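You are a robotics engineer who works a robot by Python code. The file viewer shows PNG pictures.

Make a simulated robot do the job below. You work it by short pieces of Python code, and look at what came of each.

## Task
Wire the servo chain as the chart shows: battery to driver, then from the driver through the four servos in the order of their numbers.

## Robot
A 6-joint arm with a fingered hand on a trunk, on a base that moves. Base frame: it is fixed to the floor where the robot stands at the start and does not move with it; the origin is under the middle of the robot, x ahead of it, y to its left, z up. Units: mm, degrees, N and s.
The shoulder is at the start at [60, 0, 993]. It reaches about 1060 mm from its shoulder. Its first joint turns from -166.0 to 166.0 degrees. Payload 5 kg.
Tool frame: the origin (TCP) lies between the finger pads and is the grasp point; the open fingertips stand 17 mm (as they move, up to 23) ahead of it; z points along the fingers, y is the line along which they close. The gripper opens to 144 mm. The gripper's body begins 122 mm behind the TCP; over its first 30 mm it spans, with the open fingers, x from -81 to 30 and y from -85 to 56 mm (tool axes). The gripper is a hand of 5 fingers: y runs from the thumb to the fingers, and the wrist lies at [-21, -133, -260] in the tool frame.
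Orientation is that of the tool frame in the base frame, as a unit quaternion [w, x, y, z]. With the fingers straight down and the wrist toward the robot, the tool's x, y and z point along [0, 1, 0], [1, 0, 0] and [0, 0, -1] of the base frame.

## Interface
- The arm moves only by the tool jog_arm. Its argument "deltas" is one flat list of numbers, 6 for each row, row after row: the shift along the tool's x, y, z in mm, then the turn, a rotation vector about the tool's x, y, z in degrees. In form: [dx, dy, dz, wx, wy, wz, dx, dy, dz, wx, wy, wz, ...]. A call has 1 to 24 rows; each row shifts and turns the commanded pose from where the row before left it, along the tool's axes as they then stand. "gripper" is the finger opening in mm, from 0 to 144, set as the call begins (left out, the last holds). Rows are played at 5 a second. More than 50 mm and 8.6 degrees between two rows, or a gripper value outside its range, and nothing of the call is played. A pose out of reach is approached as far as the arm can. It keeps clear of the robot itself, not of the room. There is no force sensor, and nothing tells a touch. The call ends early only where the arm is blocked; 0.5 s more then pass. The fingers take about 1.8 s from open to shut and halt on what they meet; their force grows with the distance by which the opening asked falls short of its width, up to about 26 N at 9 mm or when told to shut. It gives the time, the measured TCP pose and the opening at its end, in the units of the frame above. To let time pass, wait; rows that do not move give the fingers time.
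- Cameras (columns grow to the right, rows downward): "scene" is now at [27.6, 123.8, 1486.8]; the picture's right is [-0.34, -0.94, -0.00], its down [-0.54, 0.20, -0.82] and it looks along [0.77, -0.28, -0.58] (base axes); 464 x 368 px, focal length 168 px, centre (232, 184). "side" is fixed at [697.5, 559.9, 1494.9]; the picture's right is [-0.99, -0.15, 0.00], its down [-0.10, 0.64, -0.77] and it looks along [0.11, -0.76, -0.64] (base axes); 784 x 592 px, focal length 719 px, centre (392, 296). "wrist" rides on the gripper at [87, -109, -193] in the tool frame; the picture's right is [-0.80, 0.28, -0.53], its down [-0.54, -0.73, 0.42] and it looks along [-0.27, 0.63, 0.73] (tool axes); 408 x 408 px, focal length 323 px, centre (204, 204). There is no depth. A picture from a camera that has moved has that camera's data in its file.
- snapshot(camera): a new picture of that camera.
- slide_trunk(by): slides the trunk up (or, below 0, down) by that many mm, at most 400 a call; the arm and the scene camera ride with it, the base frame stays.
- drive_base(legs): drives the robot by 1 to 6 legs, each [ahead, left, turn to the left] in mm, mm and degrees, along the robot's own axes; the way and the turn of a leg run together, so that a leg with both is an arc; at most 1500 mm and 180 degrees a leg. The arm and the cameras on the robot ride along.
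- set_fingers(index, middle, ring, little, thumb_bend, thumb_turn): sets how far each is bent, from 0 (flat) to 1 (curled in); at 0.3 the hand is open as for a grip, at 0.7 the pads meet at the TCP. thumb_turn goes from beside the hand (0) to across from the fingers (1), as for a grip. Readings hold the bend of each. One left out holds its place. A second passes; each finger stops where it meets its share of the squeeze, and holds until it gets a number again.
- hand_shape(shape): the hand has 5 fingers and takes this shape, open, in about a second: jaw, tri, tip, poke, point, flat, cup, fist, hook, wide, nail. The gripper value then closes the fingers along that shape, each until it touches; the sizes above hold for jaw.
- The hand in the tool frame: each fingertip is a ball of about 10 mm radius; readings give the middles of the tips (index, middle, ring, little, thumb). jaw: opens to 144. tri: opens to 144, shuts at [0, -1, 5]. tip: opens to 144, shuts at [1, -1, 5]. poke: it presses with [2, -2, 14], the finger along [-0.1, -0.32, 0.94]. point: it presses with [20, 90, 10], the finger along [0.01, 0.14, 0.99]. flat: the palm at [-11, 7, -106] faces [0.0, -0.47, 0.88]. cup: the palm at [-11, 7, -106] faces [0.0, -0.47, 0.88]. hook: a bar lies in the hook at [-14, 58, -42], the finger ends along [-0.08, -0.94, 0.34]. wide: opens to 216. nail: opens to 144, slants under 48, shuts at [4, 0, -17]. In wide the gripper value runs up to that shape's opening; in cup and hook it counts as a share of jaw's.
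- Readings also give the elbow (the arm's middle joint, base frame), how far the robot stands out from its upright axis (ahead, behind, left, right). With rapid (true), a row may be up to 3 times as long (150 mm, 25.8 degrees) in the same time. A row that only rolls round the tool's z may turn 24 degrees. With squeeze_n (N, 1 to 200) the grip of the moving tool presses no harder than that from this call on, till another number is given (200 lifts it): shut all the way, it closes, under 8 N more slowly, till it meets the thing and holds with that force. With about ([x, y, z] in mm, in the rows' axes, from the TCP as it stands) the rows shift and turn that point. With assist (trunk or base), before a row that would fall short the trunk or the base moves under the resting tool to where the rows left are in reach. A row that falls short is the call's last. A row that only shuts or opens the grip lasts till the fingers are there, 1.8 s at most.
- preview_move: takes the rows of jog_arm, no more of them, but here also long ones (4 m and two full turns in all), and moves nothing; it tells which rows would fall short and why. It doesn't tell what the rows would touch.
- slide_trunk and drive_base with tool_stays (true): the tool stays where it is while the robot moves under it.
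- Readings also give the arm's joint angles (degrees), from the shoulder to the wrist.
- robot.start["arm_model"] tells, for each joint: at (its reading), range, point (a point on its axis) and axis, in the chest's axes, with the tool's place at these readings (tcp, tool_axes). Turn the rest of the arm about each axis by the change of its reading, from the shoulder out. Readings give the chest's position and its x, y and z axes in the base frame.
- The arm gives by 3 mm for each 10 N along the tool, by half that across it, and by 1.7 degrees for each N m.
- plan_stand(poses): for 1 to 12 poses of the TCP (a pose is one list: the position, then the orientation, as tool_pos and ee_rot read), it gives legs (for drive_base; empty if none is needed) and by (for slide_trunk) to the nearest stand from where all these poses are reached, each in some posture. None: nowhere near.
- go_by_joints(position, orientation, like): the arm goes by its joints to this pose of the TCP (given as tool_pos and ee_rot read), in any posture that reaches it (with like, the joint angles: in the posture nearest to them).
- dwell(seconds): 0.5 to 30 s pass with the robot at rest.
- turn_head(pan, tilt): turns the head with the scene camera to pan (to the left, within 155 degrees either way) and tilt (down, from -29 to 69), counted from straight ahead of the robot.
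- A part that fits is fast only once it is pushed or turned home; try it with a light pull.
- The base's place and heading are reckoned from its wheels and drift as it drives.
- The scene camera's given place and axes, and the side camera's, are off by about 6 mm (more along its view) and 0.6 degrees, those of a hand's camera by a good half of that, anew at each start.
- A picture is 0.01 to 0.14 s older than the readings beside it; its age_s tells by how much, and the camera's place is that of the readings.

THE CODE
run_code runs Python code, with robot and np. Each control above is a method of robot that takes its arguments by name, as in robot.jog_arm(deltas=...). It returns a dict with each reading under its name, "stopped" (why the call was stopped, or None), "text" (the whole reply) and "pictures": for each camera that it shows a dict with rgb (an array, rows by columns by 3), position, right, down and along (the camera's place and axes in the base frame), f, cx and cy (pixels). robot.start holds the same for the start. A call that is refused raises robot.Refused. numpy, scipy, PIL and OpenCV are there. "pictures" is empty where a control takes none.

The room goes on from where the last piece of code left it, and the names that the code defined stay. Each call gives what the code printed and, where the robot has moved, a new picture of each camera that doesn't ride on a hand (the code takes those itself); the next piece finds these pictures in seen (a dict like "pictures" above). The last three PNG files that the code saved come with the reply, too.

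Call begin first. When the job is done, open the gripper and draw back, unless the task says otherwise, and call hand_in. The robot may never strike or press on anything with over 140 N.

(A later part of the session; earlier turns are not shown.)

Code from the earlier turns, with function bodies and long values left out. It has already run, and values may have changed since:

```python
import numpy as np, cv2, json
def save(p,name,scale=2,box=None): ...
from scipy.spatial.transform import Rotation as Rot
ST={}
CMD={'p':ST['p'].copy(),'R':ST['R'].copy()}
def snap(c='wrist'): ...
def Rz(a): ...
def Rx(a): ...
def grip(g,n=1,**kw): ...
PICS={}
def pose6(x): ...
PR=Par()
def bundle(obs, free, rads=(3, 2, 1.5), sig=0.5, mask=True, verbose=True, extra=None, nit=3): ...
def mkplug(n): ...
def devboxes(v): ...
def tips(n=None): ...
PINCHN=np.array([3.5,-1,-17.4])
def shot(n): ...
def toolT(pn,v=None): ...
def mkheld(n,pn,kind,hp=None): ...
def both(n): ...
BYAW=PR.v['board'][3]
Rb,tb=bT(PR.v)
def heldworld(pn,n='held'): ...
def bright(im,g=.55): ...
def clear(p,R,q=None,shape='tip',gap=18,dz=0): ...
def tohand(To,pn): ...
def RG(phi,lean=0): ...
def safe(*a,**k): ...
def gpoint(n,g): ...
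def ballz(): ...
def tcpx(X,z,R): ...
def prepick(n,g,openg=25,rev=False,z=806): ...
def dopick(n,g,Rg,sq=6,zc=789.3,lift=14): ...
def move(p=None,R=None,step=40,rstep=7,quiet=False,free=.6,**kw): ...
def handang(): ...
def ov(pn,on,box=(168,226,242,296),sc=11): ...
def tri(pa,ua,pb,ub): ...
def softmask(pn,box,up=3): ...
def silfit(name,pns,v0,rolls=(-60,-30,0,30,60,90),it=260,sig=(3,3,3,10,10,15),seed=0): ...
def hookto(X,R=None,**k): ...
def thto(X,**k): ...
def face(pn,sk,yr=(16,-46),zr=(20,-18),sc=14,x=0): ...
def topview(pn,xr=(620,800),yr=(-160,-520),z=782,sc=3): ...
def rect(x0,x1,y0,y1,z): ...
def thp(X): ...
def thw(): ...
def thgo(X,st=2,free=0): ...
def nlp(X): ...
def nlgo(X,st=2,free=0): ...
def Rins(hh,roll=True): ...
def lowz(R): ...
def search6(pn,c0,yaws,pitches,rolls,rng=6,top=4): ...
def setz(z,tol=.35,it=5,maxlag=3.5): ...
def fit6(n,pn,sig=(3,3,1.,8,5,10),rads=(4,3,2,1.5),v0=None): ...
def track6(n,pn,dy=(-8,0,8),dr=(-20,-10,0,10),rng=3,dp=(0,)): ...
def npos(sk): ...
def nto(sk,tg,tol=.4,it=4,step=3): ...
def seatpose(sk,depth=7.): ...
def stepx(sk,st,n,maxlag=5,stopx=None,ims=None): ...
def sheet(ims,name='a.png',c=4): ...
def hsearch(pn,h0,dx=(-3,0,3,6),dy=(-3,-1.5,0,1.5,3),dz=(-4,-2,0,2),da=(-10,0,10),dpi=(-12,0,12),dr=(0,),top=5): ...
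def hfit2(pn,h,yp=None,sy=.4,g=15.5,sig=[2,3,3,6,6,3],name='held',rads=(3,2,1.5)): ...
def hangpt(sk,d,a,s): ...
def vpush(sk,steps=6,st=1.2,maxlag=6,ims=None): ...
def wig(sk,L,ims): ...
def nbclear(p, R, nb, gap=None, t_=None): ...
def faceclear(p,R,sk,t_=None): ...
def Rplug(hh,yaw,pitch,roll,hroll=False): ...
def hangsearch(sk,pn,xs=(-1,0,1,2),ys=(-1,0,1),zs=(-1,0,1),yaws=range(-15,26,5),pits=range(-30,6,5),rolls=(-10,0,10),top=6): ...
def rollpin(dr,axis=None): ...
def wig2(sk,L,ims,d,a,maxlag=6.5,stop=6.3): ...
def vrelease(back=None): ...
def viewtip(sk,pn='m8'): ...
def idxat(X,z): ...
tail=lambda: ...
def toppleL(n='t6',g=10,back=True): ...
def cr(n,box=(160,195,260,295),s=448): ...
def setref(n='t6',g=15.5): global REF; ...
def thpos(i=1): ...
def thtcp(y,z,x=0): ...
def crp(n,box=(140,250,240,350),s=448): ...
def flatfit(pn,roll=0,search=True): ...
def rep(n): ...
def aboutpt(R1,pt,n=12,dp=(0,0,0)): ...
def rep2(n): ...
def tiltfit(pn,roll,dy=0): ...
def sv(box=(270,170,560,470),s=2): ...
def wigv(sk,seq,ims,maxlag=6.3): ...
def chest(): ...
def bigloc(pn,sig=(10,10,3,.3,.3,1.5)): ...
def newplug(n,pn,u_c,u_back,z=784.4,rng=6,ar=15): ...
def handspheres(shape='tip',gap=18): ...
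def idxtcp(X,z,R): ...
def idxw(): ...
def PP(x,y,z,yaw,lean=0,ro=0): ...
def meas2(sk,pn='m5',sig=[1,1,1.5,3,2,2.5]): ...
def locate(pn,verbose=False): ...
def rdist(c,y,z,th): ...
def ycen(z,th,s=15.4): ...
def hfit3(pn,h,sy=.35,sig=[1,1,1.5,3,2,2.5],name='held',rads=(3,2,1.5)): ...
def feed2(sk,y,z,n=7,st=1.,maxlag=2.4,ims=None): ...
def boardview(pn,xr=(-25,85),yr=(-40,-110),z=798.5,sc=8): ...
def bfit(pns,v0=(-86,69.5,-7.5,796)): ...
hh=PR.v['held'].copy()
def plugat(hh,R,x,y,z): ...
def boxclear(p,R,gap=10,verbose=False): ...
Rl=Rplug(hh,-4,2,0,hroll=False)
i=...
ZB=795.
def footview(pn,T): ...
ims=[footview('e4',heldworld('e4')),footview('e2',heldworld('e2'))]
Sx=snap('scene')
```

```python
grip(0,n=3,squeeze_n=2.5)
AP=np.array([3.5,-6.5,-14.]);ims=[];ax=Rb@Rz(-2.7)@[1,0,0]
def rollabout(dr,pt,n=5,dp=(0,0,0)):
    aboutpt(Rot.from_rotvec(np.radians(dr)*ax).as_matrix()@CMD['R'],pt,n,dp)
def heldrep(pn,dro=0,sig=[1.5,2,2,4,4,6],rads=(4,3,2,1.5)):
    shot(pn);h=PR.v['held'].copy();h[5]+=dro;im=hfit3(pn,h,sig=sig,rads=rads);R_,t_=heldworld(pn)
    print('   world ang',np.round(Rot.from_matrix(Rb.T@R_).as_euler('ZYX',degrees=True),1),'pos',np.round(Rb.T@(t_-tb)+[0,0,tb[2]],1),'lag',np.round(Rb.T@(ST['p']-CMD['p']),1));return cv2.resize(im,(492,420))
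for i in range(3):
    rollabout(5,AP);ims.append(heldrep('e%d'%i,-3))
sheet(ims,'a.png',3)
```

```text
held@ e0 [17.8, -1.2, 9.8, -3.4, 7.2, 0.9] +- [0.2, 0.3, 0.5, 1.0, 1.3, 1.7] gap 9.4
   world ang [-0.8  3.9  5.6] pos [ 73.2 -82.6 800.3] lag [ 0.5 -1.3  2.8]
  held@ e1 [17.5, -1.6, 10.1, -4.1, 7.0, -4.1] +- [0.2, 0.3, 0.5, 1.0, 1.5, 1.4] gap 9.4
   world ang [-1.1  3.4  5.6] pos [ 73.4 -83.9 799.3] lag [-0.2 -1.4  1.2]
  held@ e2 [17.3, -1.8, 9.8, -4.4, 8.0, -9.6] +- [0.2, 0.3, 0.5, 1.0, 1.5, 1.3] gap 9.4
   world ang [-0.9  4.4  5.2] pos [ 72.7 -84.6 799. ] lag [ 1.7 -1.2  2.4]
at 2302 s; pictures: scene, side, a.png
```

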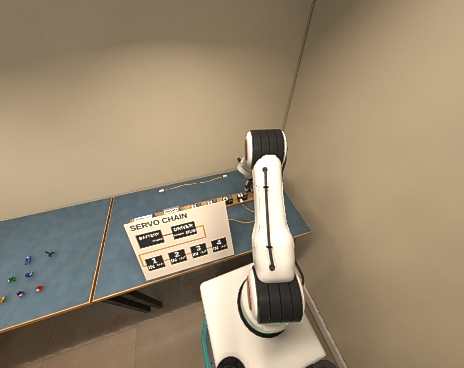

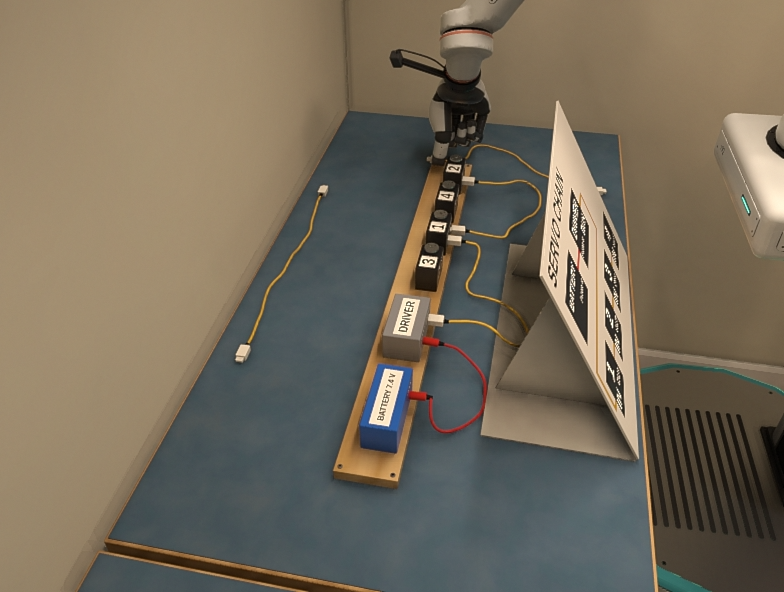

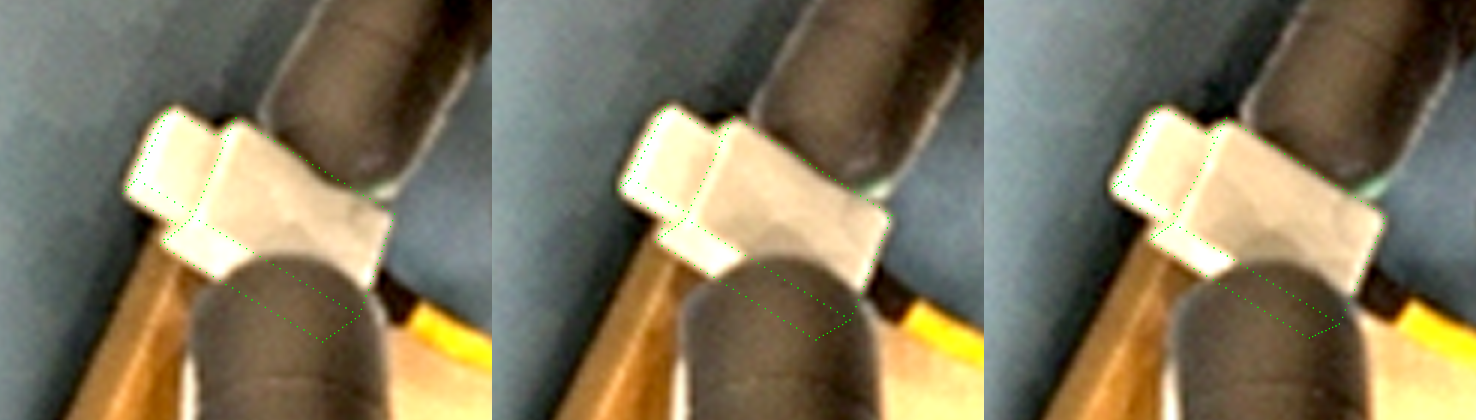

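```python
ims=[]
for i in range(3):
    rollabout(5,AP,dp=Rb@[-.4,.5,0]);ims.append(heldrep('e%d'%i,-5))
sheet(ims,'a.png',3);print(handang() if 'handang' in globals() else '',tips().tolist())
```

```text
held@ e0 [17.6, -1.9, 9.8, -4.5, 8.4, -12.7] +- [0.2, 0.3, 0.6, 1.1, 1.7, 1.3] gap 9.3
   world ang [-0.8  4.7  7.1] pos [ 73.1 -83.2 798.6] lag [ 1.1 -1.5  2.7]
  held@ e1 [17.7, -1.6, 10.5, -3.1, 9.0, -15.2] +- [0.3, 0.4, 0.6, 1.2, 1.7, 1.3] gap 9.4
   world ang [1.4 4.6 9.7] pos [ 73.4 -83.5 798.7] lag [ 0.7 -2.8  3.6]
  held@ e2 [17.9, -1.6, 10.9, -2.8, 9.5, -16.8] +- [0.3, 0.4, 0.6, 1.2, 1.8, 1.3] gap 9.7
   world ang [ 2.2  4.5 12.7] pos [ 72.4 -82.7 800.2] lag [ 1.1 -2.7  3. ]
[-0.1 -5.2 29.2] [[4.5, 13.6, -15.8], [3.2, -18.5, -16.9]]
at 2306 s; pictures: scene, side, a.png
```

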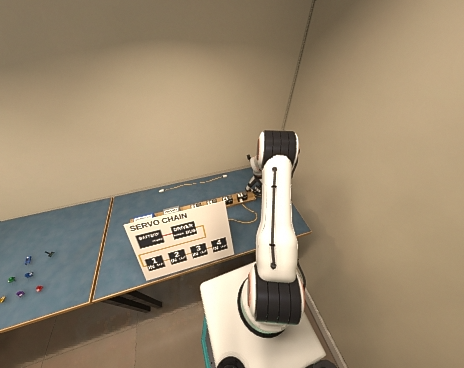

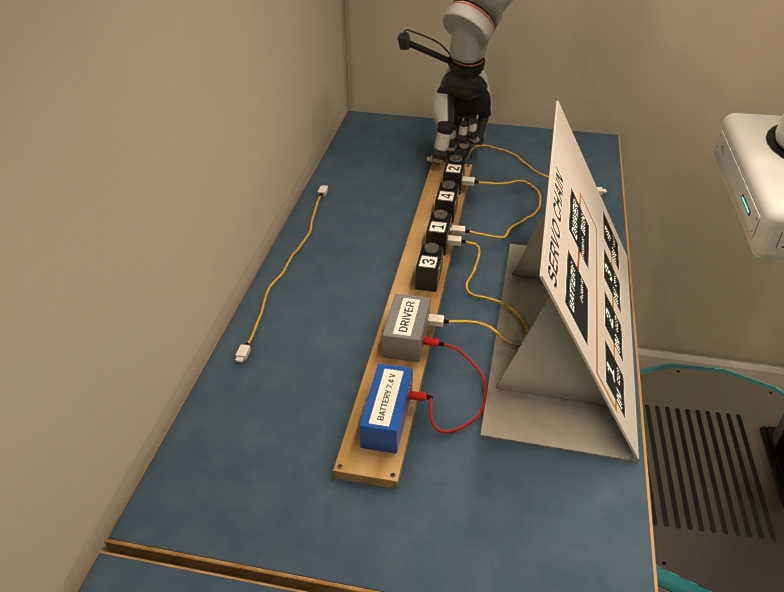

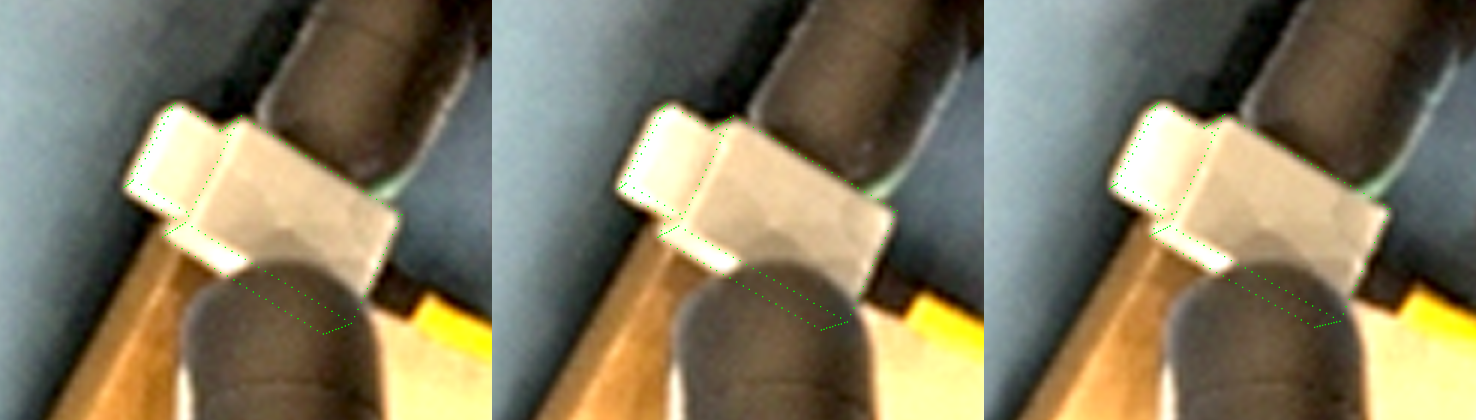

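```python
ims=[];print(clear(ST['p'],ST['R'],np.array(ST['r']['joint angles']),'nail',10))
Rt_=RG(BYAW,0)@Rx(26)
aboutpt(Rt_,np.array([3.5,-1,-13.]),8,dp=Rb@[-1,-1.2,2.6]);ims.append(heldrep('e0',0));print(handang())
grip(14.5,n=8);shot('e1')
R_,t_=heldworld('e0');PR.add('y4A',[*t_,*Rot.from_matrix(R_).as_euler('ZYX',degrees=True)],[3,3,1,8,4,8]);mkplug('y4A')
def onboard(pn,n='y4A',sig=(3,3,.4,8,3,5),ro=0,pi=0):
    v=PR.v[n].copy();v[2]=ZB+4.4;v[4]=pi;v[5]=ro;PR.add(n,v,list(sig));mkplug(n);bundle([(pn,n)],[n],rads=(5,4,3,2,1.5),verbose=False)
    R_,t_=pose6(PR.v[n]);print('  on board',np.round(Rb.T@(t_-tb)+[0,0,tb[2]],1),np.round(Rot.from_matrix(Rb.T@R_).as_euler('ZYX',degrees=True),1),'inhand',np.round(tohand((R_,t_),pn),1))
    return cv2.resize(ov(pn,[n],(160,226,242,296),9),(492,420))
ims.append(onboard('e1'));sheet(ims,'a.png',2)
```

```text
{'chart': 191, 'dev': 8, 'table': 4, 'wall': 142, 'rwall': 108}
  held@ e0 [17.9, -1.5, 10.6, -2.4, 5.8, -11.8] +- [0.2, 0.3, 0.5, 0.9, 1.3, 1.2] gap 9.1
   world ang [ 0.7  6.  14.5] pos [ 70.4 -83.9 798.7] lag [-0.  -1.9  0.5]
[ 0.2 -0.3 26.1]
  on board [ 70.5 -80.2 799.6] [13.3  3.8  4.6] inhand [ 18.7   2.3  10.   10.1   9.2 -21.2]
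at 2310 s; pictures: scene, side, a.png
```

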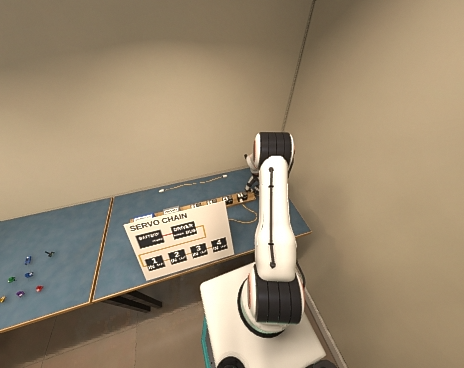

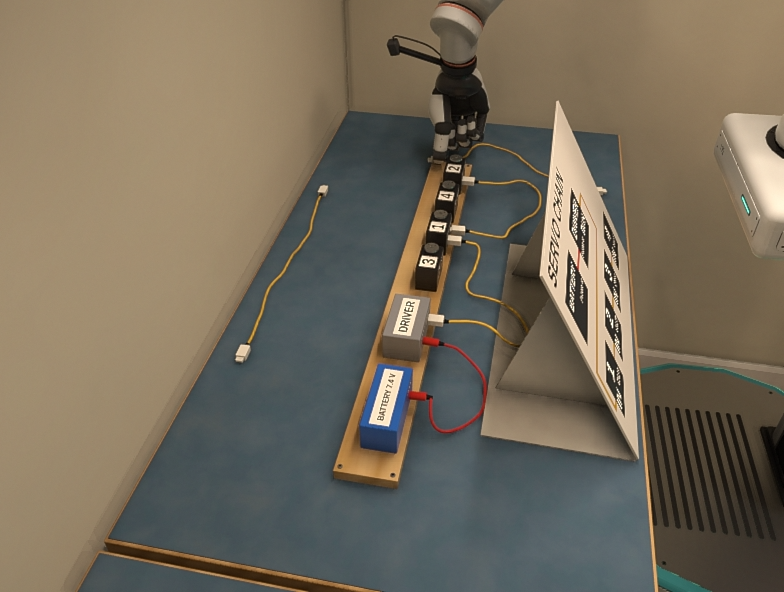

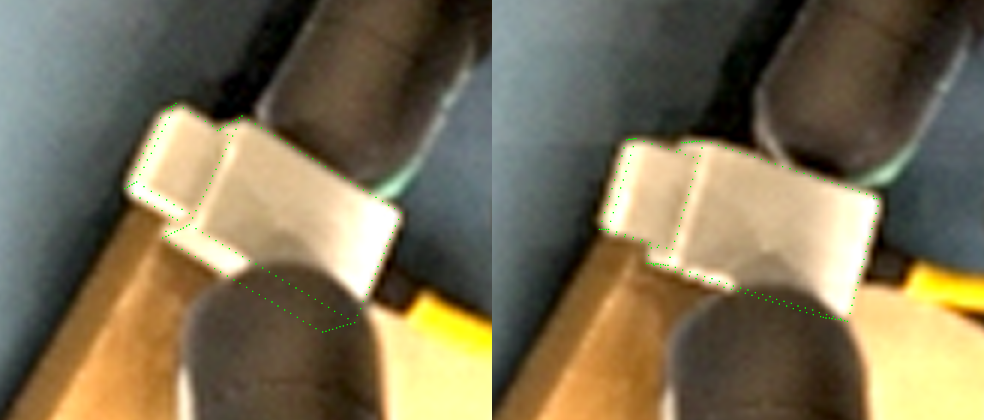

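```python
ims=[]
Rp,tp=pose6(PR.v['y4A']);G=tp+Rp@[-16.6,0,0];R1=RG(BYAW+12)@Rx(26)
Rt,t=toolT('e1');cur=t+Rt@PINCHN;tgt=G+Rb@Rz(12)@[0,-2.0,4.6];print(np.round(Rb.T@(tgt-cur),1),boxclear(tgt-R1@PINCHN,R1,15))
aboutpt(R1,PINCHN,8,dp=tgt-cur);shot('e2');ims.append(onboard('e2',ro=3,pi=2))
grip(0,n=1,squeeze_n=4);grip(0,n=5);shot('e3')
PR.v['held']=tohand(pose6(PR.v['y4A']),'e2');PR.v['held'][1]=-.7;ims.append(heldrep('e3',0,sig=[2,2,2,6,5,6]));print(tips().tolist())
sheet(ims,'a.png',2)
```

```text
[-0.5 -1.3 -0.4] (np.float64(7.7), [3.0, -49.0, -22.0])
  on board [ 70.2 -77.  799.5] [25.3  7.9  2.2] inhand [ 19.6   3.   11.    8.4  12.7 -23.6]
  held@ e3 [20.3, 0.5, 13.2, 4.1, 15.0, -15.1] +- [0.3, 0.4, 0.7, 0.9, 1.4, 1.9] gap 11.2
   world ang [22.5 11.8 11.3] pos [ 71.5 -80.  800. ] lag [-1.4 -0.7  1.6]
[[5.1, 14.7, -16.1], [3.2, -17.0, -18.6]]
at 2314 s; pictures: scene, side, a.png
```

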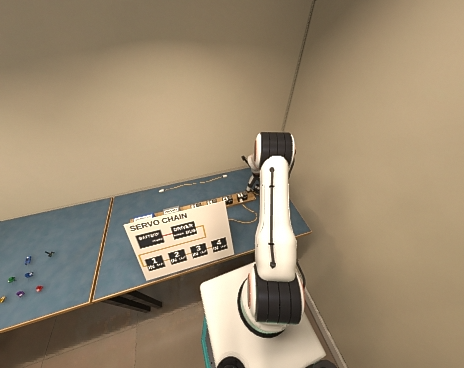

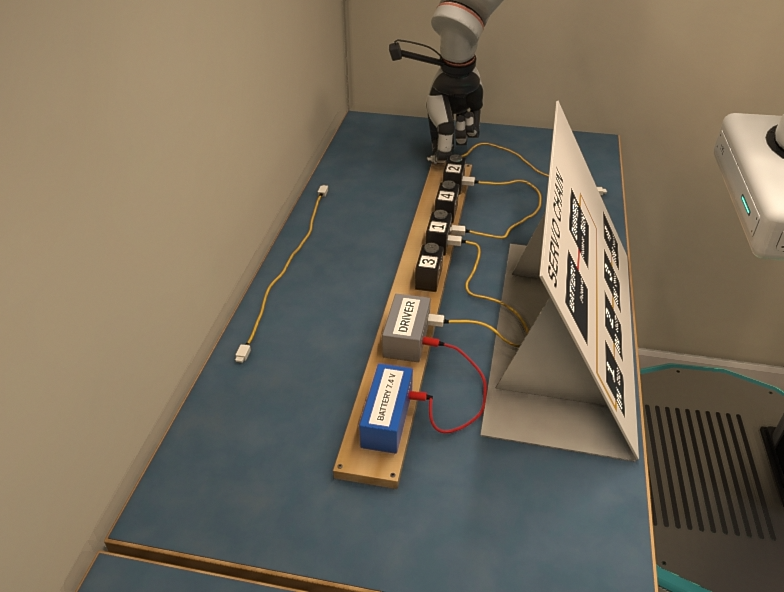

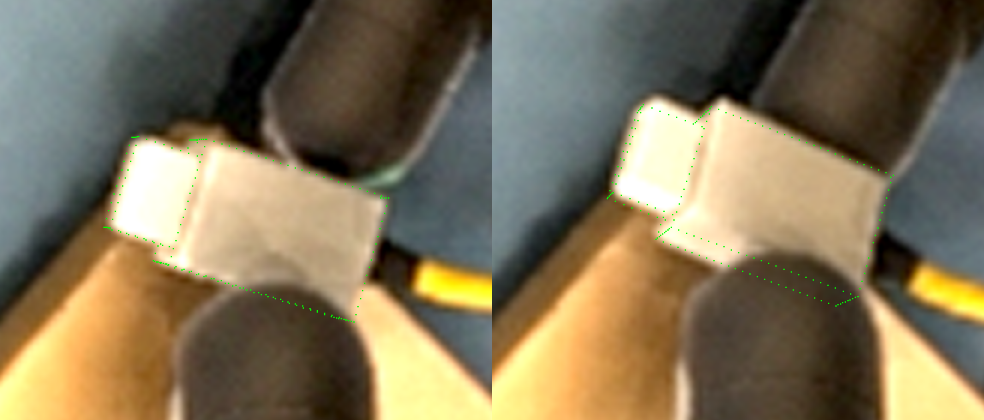

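```python
ims=[]
aboutpt(RG(BYAW-4)@Rx(26),PINCHN,10,dp=Rb@[1.5,2.5,1.0]);ims.append(heldrep('e0',0,sig=[2,2,2,6,5,6]))
R_,t_=heldworld('e0');PR.v['y4A']=np.array([*t_,*Rot.from_matrix(R_).as_euler('ZYX',degrees=True)])
grip(14.3,n=5);move(CMD['p']+[0,0,2.5],step=1,quiet=True,free=0);grip(14.3,n=5)
shot('e1');ims.append(onboard('e1',ro=0,pi=0));print(ballz(),ST['r']['finger_gap'],np.round(Rb.T@(ST['p']-CMD['p']),1))
sheet(ims,'a.png',2)
```

```text
held@ e0 [20.8, 0.6, 14.9, 3.7, 9.2, -9.7] +- [0.3, 0.5, 0.7, 1.0, 1.5, 2.2] gap 11.3
   world ang [ 3.9  6.9 16.7] pos [ 74.4 -83.1 803.2] lag [-1.  -0.4 -0.3]
  on board [ 72.7 -81.4 799.5] [14.8  4.6  5.4] inhand [ 19.2  -0.9   8.1  14.6  11.9 -20. ]
806.8713395775648 13.0 [-0.4 -0.8 -0.9]
at 2319 s; pictures: scene, side, a.png
```

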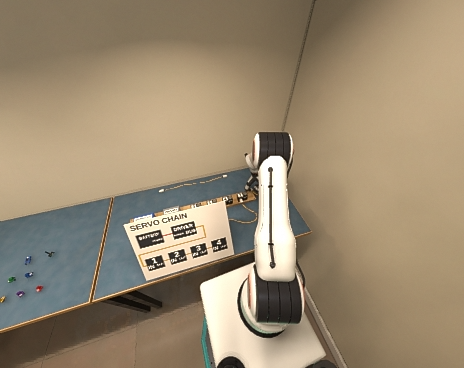

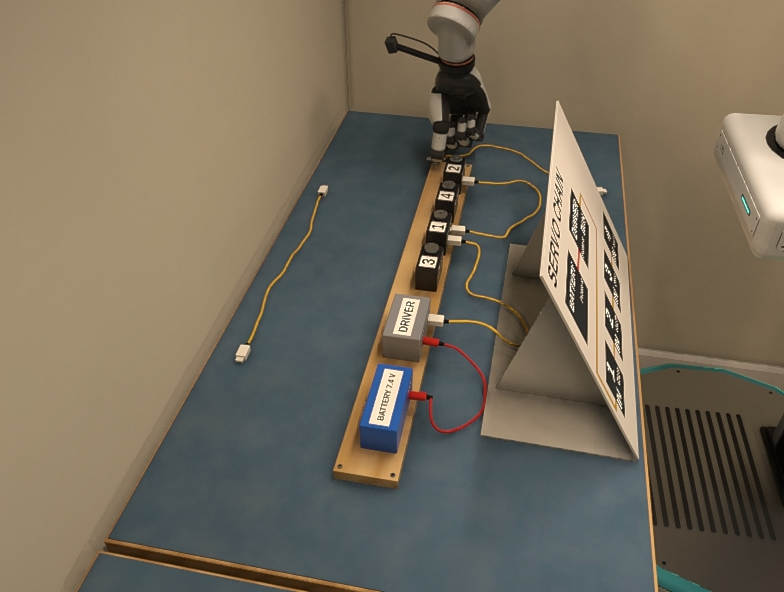

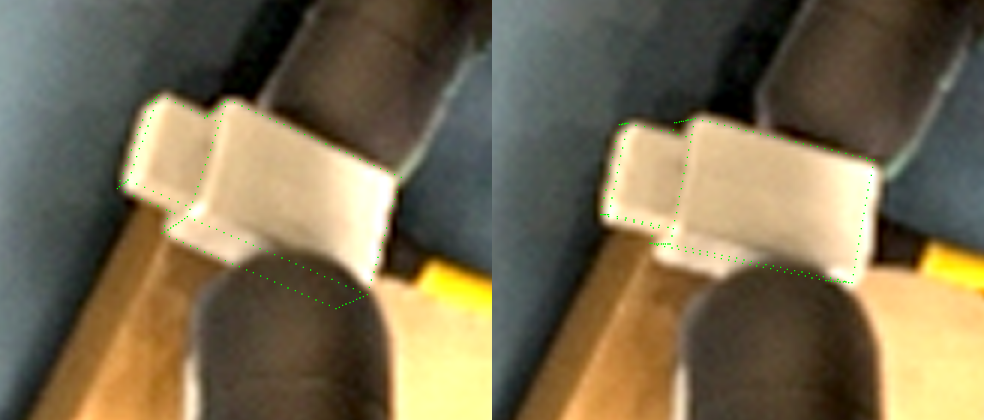

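```python
import inspect
both('z0')
print(ST['r']['text'][:1200])
save(PICS['z0']['rgb'],'a.png',scale=2)
save(sheet([crp('z0',(160,226,242,308),492),sv((270,170,560,470),2)],'b',2) if False else crp('z0',(150,216,252,318),700),'b.png',scale=1)
save(PICS['Sz0']['rgb'],'c.png',scale=2)
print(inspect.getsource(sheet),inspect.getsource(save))
```

```text
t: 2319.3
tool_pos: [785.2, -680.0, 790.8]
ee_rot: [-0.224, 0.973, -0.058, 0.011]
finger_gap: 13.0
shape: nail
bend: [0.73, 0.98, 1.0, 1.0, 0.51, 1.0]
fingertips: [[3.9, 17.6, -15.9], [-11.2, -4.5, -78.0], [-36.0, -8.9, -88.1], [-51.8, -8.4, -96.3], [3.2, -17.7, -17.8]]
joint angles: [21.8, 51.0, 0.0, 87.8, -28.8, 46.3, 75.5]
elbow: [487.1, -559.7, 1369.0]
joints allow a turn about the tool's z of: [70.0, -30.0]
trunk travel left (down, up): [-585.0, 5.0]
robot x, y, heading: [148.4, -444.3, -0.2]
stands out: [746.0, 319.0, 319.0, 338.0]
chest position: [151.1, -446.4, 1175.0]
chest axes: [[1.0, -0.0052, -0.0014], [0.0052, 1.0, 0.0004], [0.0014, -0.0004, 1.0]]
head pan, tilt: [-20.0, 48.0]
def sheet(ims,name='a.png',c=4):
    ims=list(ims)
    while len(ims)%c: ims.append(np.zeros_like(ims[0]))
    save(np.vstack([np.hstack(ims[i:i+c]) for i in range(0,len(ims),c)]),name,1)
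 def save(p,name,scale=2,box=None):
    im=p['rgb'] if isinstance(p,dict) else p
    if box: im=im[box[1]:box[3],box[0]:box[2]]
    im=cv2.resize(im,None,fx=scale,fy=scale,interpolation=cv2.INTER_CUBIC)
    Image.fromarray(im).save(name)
at 2319 s; pictures: a.png, b.png, c.png
```

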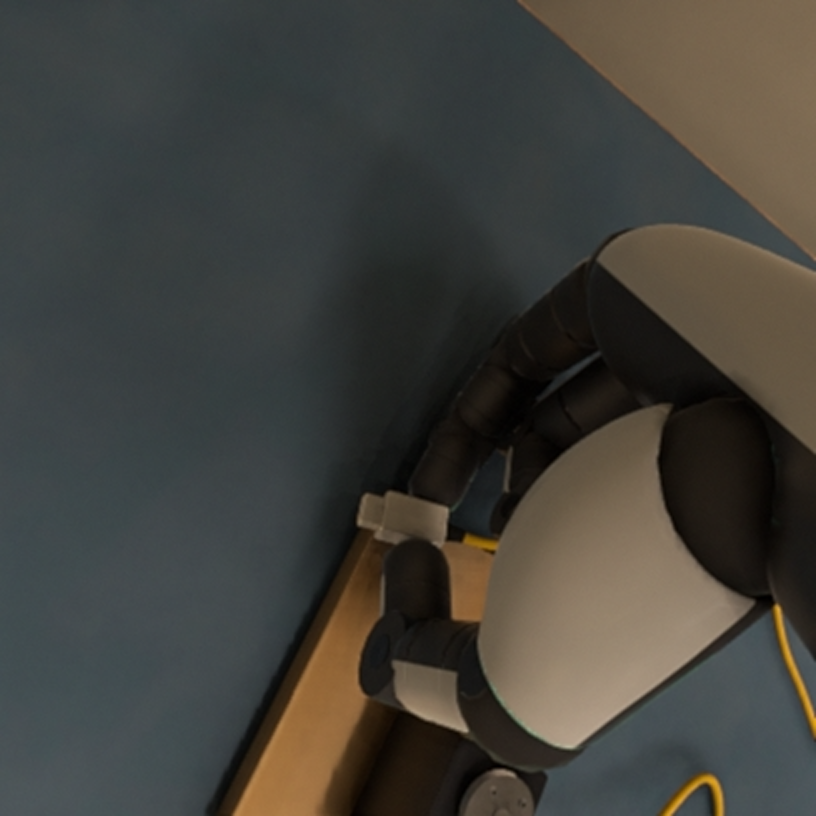

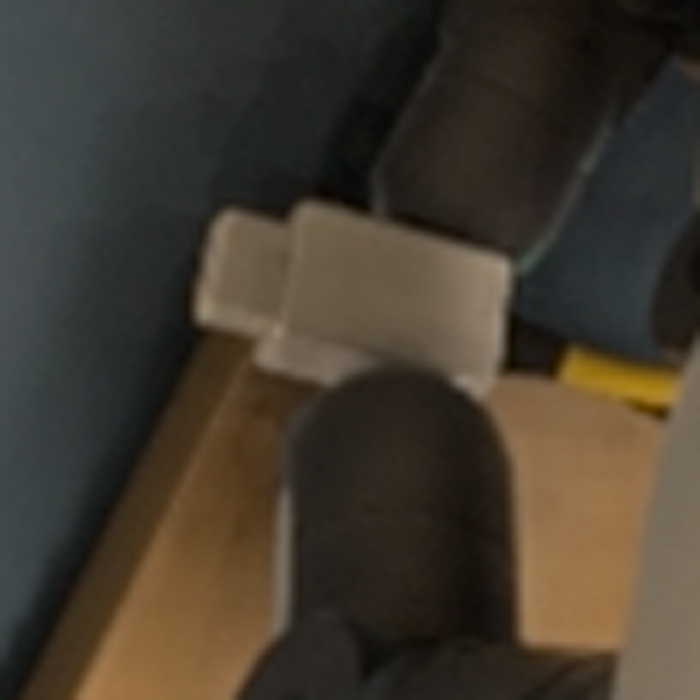

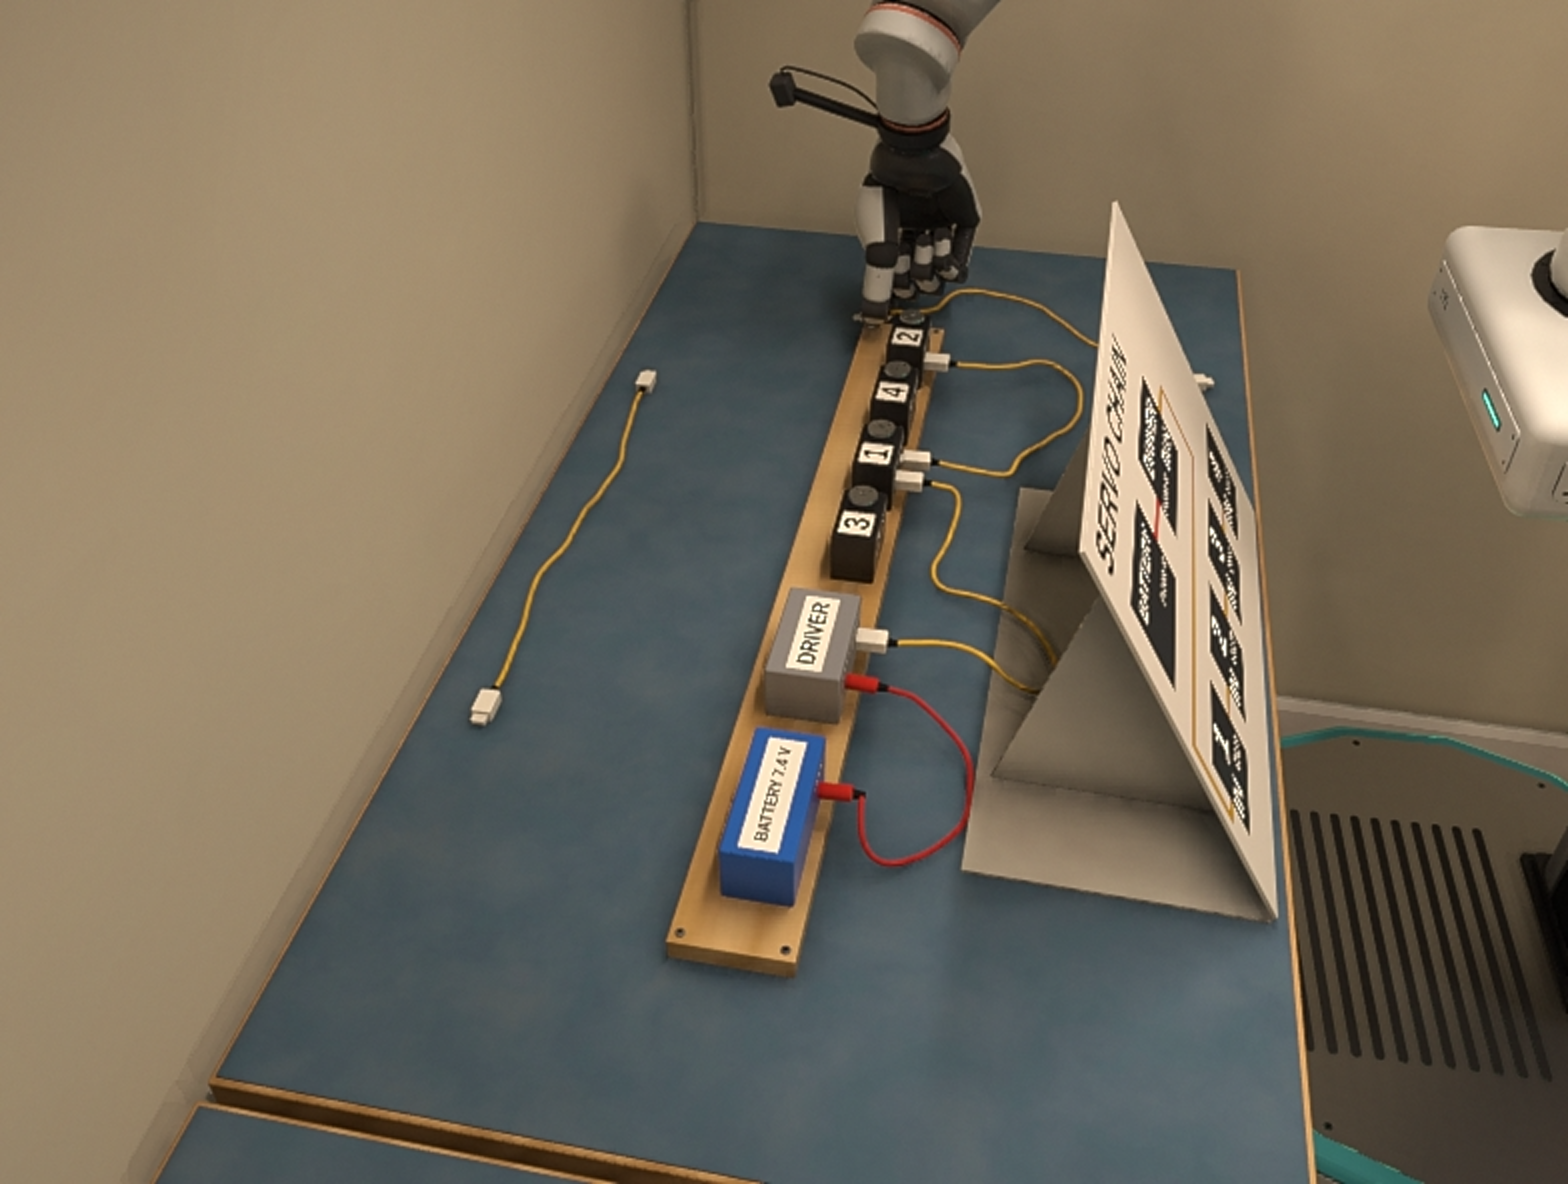

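```python
L=hsearch('z0',[20,0,10,10,5,-15],dx=(-2,0,2),dy=(-2,0,2),dz=(-4,-2,0,2),da=(-8,0,8),dpi=(-10,0,10),dr=(-20,-10,0,10),top=6)
ims=[]
for s,h in L[:4]:
    PR.add('held',h,[3,3,3,10,10,15]);o=mkheld('held','z0','white');SD=bundle([o],['held'],rads=(3,2,1.5),verbose=False)
    R_,t_=heldworld('z0')
    print(round(s,1),np.round(h,1),'->',np.round(PR.v['held'],1),np.round(SD['held'],1),'world',np.round(Rot.from_matrix(Rb.T@R_).as_euler('ZYX',degrees=True),1),np.round(Rb.T@(t_-tb)+[0,0,tb[2]],1))
    ims.append(cv2.resize(ov('z0',[o[1]],(160,226,242,296),9),(615,525)))
sheet(ims,'a.png',2)
```

```text
750.0 [20.  2. 12. 10. 15. -5.] -> [21.   2.7 13.4  7.8 18.   2. ] [0.3 0.5 0.8 0.8 1.5 1.4] world [11.5 13.  28.6] [ 74.5 -80.6 805.8]
749.0 [ 20.   2.  12.  10.  15. -15.] -> [21.   2.7 13.5  7.7 18.3 -1. ] [0.3 0.5 0.8 0.9 1.6 2.2] world [11.5 13.3 25.8] [ 74.6 -80.6 805.9]
737.0 [ 20.   2.  12.  10.  15. -35.] -> [ 21.9   3.8  15.8   8.9  22.4 -30.6] [0.4 0.6 0.9 1.1 1.7 1.2] world [14.5 16.5 -3.6] [ 75.5 -80.7 808.4]
737.0 [20.  2. 12. 18.  5. -5.] -> [20.9  2.7 13.4  8.4 16.9  1.5] [0.3 0.5 0.8 0.8 1.5 1.4] world [11.5 11.8 28. ] [ 74.5 -80.6 805.8]
at 2319 s; pictures: a.png
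```

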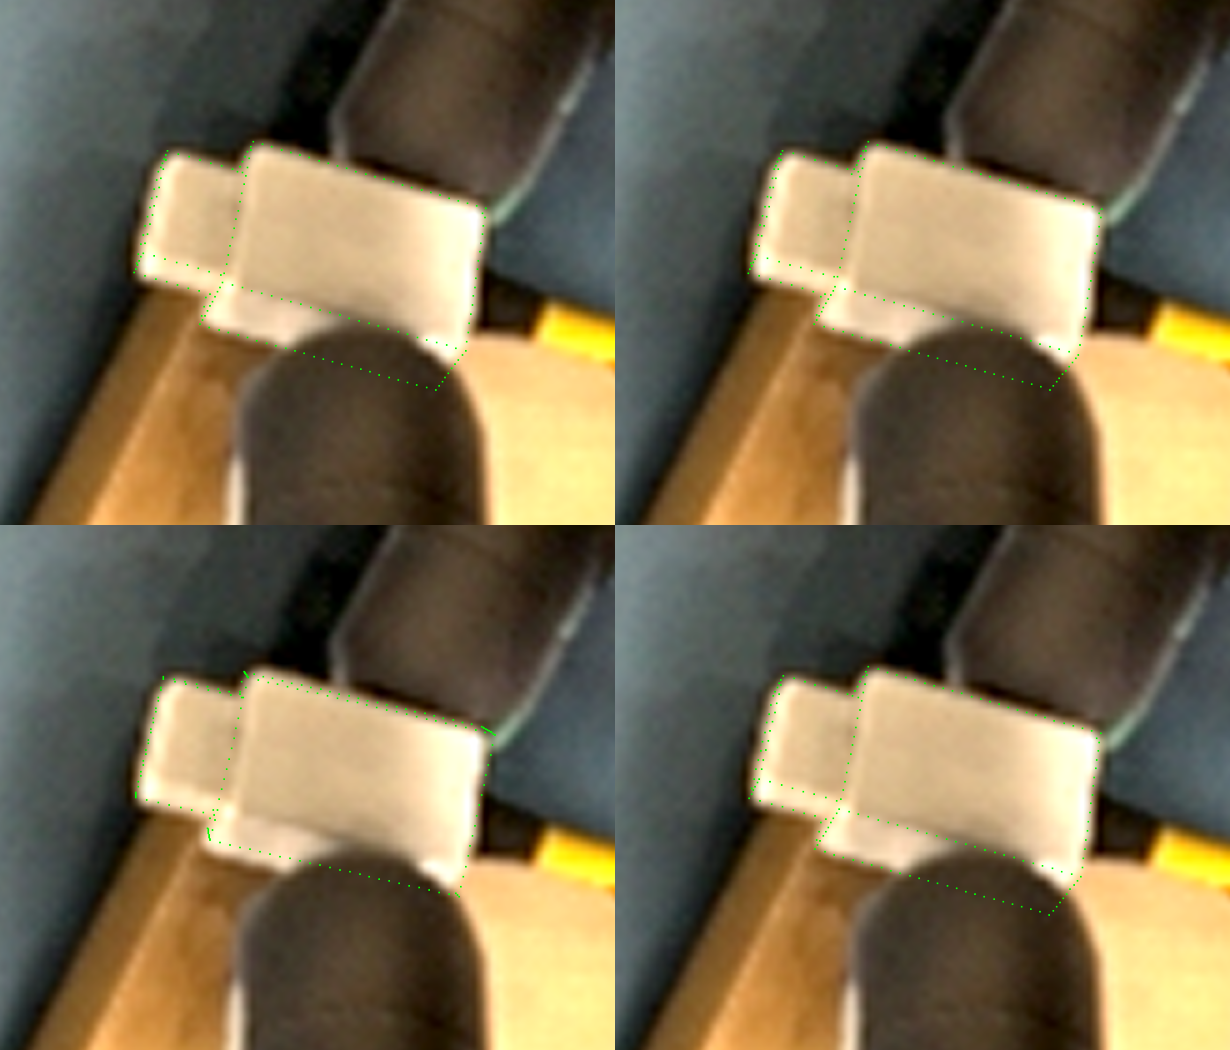

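```python
PR.v['held']=np.array([20.5,1.5,12,7.8,17,1.])
grip(0,n=3,squeeze_n=6)
im=heldrep('z1',sig=[2,2,2,6,6,8])
save(im,'a.png',1);print(ST['r']['finger_gap'])
```

```text
  held@ z1 [21.0, 1.4, 13.7, 7.4, 17.0, 7.4] +- [0.2, 0.3, 0.5, 0.8, 1.5, 1.2] gap 11.0
   world ang [10.7 12.4 34. ] pos [ 74.7 -81.3 804.1] lag [-0.5 -1.3 -1. ]
11.0
at 2320 s; pictures: scene, side, a.png
```

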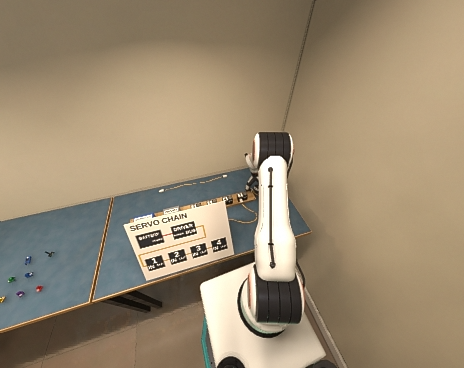

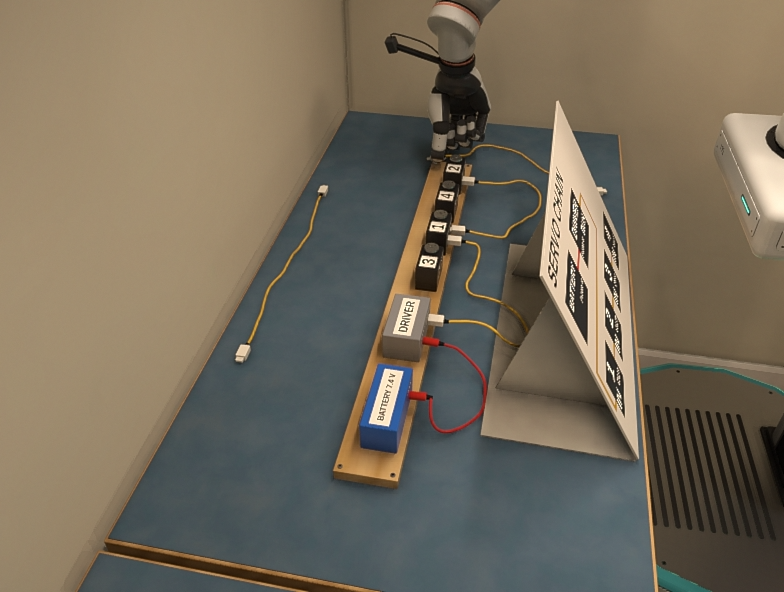

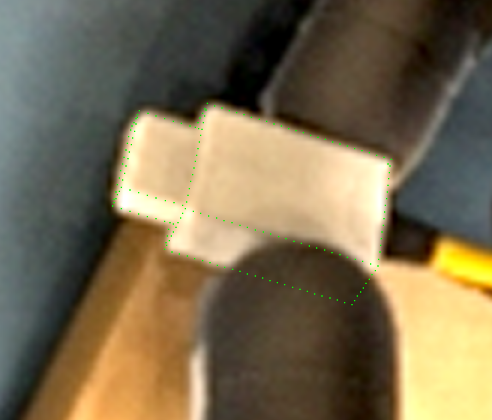

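```python
print(Rb.T@(ST['p']+ST['R']@PINCHN-tb)+[0,0,tb[2]])
def BP(x,y,z,yaw=0,lean=0,ro=0):
    R=RG(BYAW+yaw,lean)@Rx(ro);W=Rb@[x,y,0]+tb;W[2]=z;return (W-R@PINCHN,R)
for y in (-70,-66,-62):
    p,R=BP(40,y,804,-5);print(y,boxclear(p,R,18),clear(p,R,None,'nail',18))
print(devboxes(PR.v)[-1])
```

```text
[ 57.3 -83.1 806.7]
-70 (np.float64(-3.6), [2.0, -62.0, -70.0]) {'chart': 126, 'dev': -10, 'table': 14, 'wall': 130, 'rwall': 151}
-66 (np.float64(-3.6), [2.0, -62.0, -70.0]) {'chart': 124, 'dev': -10, 'table': 14, 'wall': 130, 'rwall': 155}
-62 (np.float64(-3.5), [2.0, -58.0, -45.0]) {'chart': 122, 'dev': -10, 'table': 14, 'wall': 130, 'rwall': 159}
((np.float64(0.0), np.float64(518.0120548401262), np.float64(-41.0)), (np.float64(44.0), np.float64(634.0120548401262), np.float64(-0.20895603740949384)))
at 2320 s; pictures: none, as the robot has not moved
```

```python
W=[PP(797,-692,818,BYAW-4,0,26),PP(795,-720,818,-8,0,13),PP(790,-745,812,-10,0,0),PP(790,-745,797,-10,0,0)]
for p,R in W: print(boxclear(p,R,12),clear(p,R,None,'nail',12))
safe(W,cl=3,step=8,rstep=3,dev=-20)
setz(793.3)
im=heldrep('z2',sig=[2,2,2,6,6,8]);save(im,'a.png',1)
```

```text
(np.float64(27.3), [3.0, -48.0, -22.0]) {'chart': 233, 'dev': 18, 'table': 18, 'wall': 112, 'rwall': 110}
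(np.float64(40.5), [2.0, -58.0, -45.0]) {'chart': 209, 'dev': 31, 'table': 24, 'wall': 108, 'rwall': 98}
(np.float64(44.0), [2.0, -62.0, -70.0]) {'chart': 188, 'dev': 35, 'table': 22, 'wall': 104, 'rwall': 81}
(np.float64(40.5), [2.0, -62.0, -70.0]) {'chart': 188, 'dev': 32, 'table': 7, 'wall': 104, 'rwall': 81}
at [ 786.2 -745.   779.6] err [-0.2  0.4  0. ] [-0.  -0.3  0.1] gap 10.2 J [15.6, 56.2, 0.0, 85.7, -68.4, 55.9, 110.1]
ballz 793.34 cmd-meas [-0.8  2.3 -2.3]
  held@ z2 [21.2, 1.6, 13.9, 7.8, 15.9, 7.3] +- [0.2, 0.3, 0.5, 0.9, 1.6, 1.3] gap 10.0
   world ang [ 1.3 15.4  8. ] pos [  79.7 -140.5  790.1] lag [ 1.  -2.3  2.3]
at 2328 s; pictures: scene, side, a.png
```

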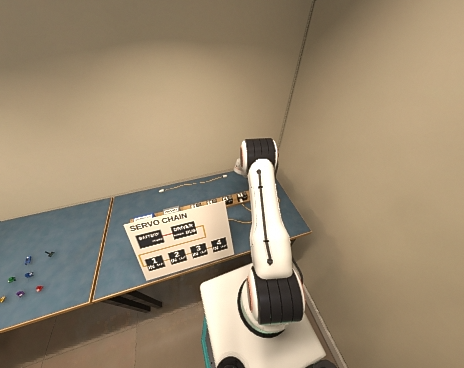

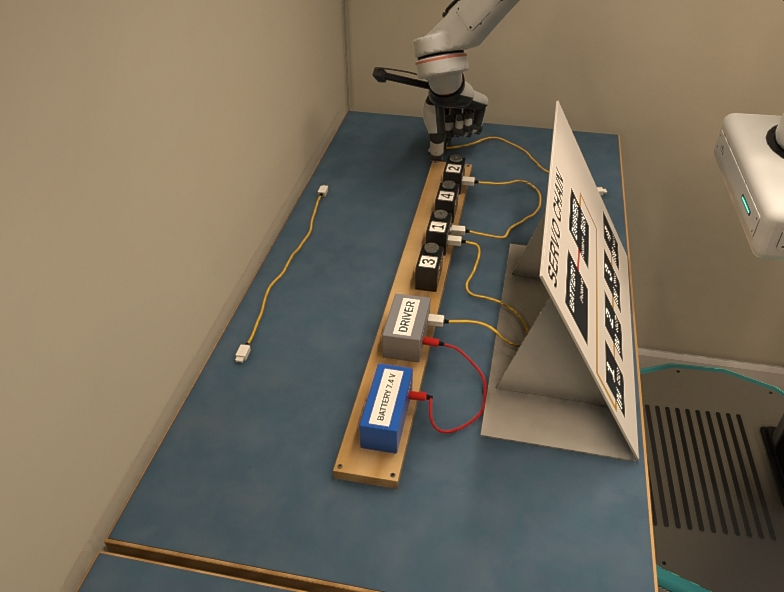

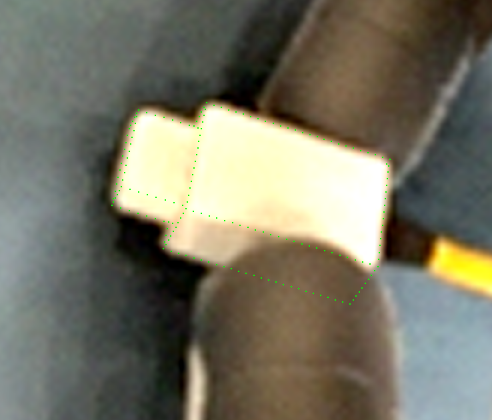

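```python
move(CMD['p']+[0,0,1.5],quiet=True,free=0)
grip(19,n=3,squeeze_n=6)
shot('z3')
R_,t_=heldworld('z2');PR.v['y4A']=np.r_[t_[:2],784.4,Rot.from_matrix(R_).as_euler('ZYX',degrees=True)[0],0,0]
v=track6('y4A','z3',dy=(-10,0,10,20),dr=(-10,0,10,25),rng=3,dp=(0,10));print(v,tohand(pose6(v),'z3'),ST['r']['finger_gap'],ballz())
save(ov('z3',['y4A'],(160,226,242,296),9),'a.png',1)
```

```text
[ 810.4 -745.8  783.9   20.4    2.5    0.6] [24.   6.9  7.1 30.5  3.1  0.2] 18.3 794.0340519763433
at 2330 s; pictures: scene, side, a.png
```

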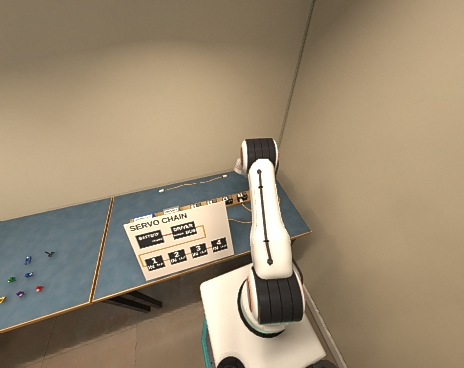

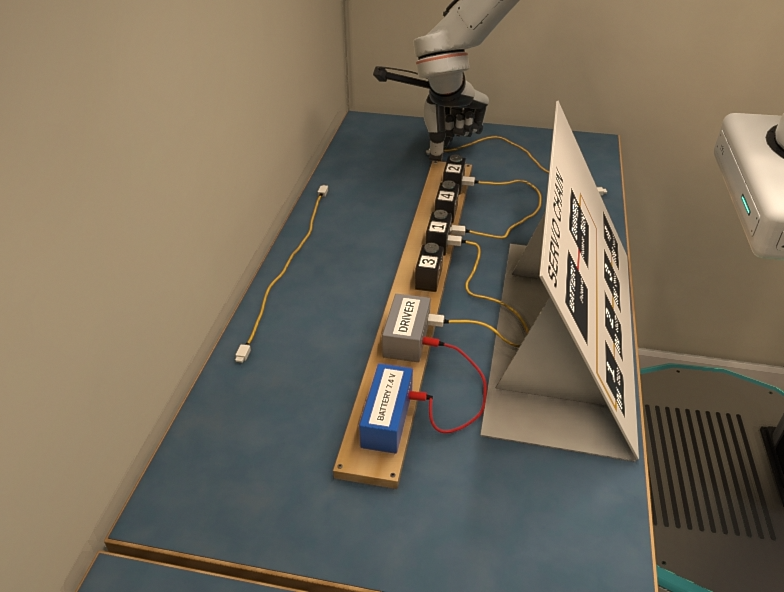

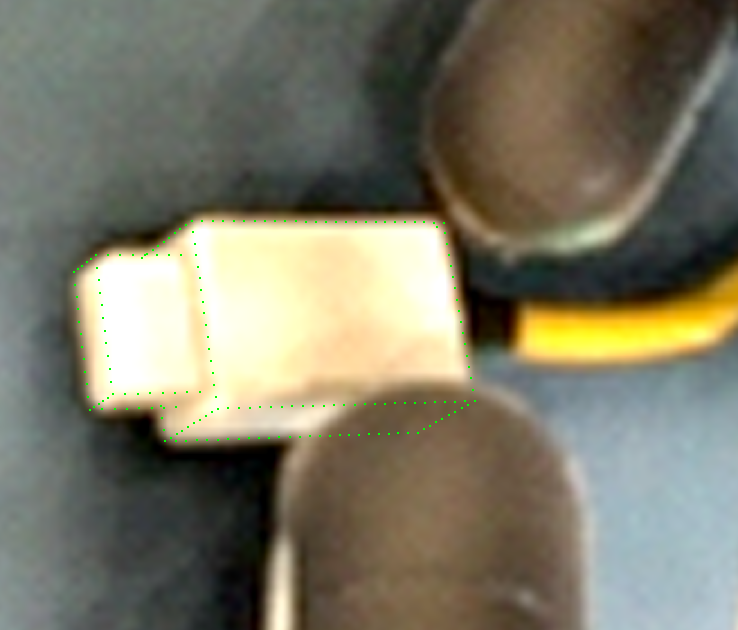

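```python
grip(25,n=2,squeeze_n=6)
move(CMD['p']+[0,0,12],step=4,quiet=True)
R=RG(20.4);p=tcpx(gpoint('y4A',16.5),792,R);print(boxclear(p,R,25),clear(p,R,None,'nail',25))
Rg=prepick('y4A',16.5);print(PR.v['y4A'])
h0,ims=dopick('y4A',16.5,Rg,zc=788.3)
im=heldrep('z4',sig=[1.5,2,2,4,4,6]);save(im,'a.png',1)
```

```text
(np.float64(40.6), [2.0, -62.0, -70.0]) {'chart': 169, 'dev': 36, 'table': 2, 'wall': 167, 'rwall': 71}
  y4A @ w1 [ 811.3 -744.9  784.    20.9    0.7   -0.3]
[ 811.3 -744.9  784.    20.9    0.7   -0.3]
ball z 790.5 789.2 gap 13.5 [[3.7, 15.8, -17.0], [2.9, -16.2, -18.6]]
  y4A @ g0 [ 810.3 -746.   784.3   20.4    5.7   -0. ]
in hand [20.5 -1.2 11.2 -0.5  5.8  0.1]
  held@ g1 [20.1, -1.0, 9.7, 2.0, 2.7, 1.8] +- [0.2, 0.3, 0.5, 0.8, 1.1, 1.6] gap 11.1
  held@ z4 [20.8, 0.1, 11.4, 2.2, 2.0, 2.7] +- [0.2, 0.4, 0.6, 0.8, 1.0, 1.6] gap 11.1
   world ang [26.4  1.6  2.6] pos [  84.2 -138.6  795. ] lag [-0.2 -0.8  0.4]
at 2340 s; pictures: scene, side, a.png
```

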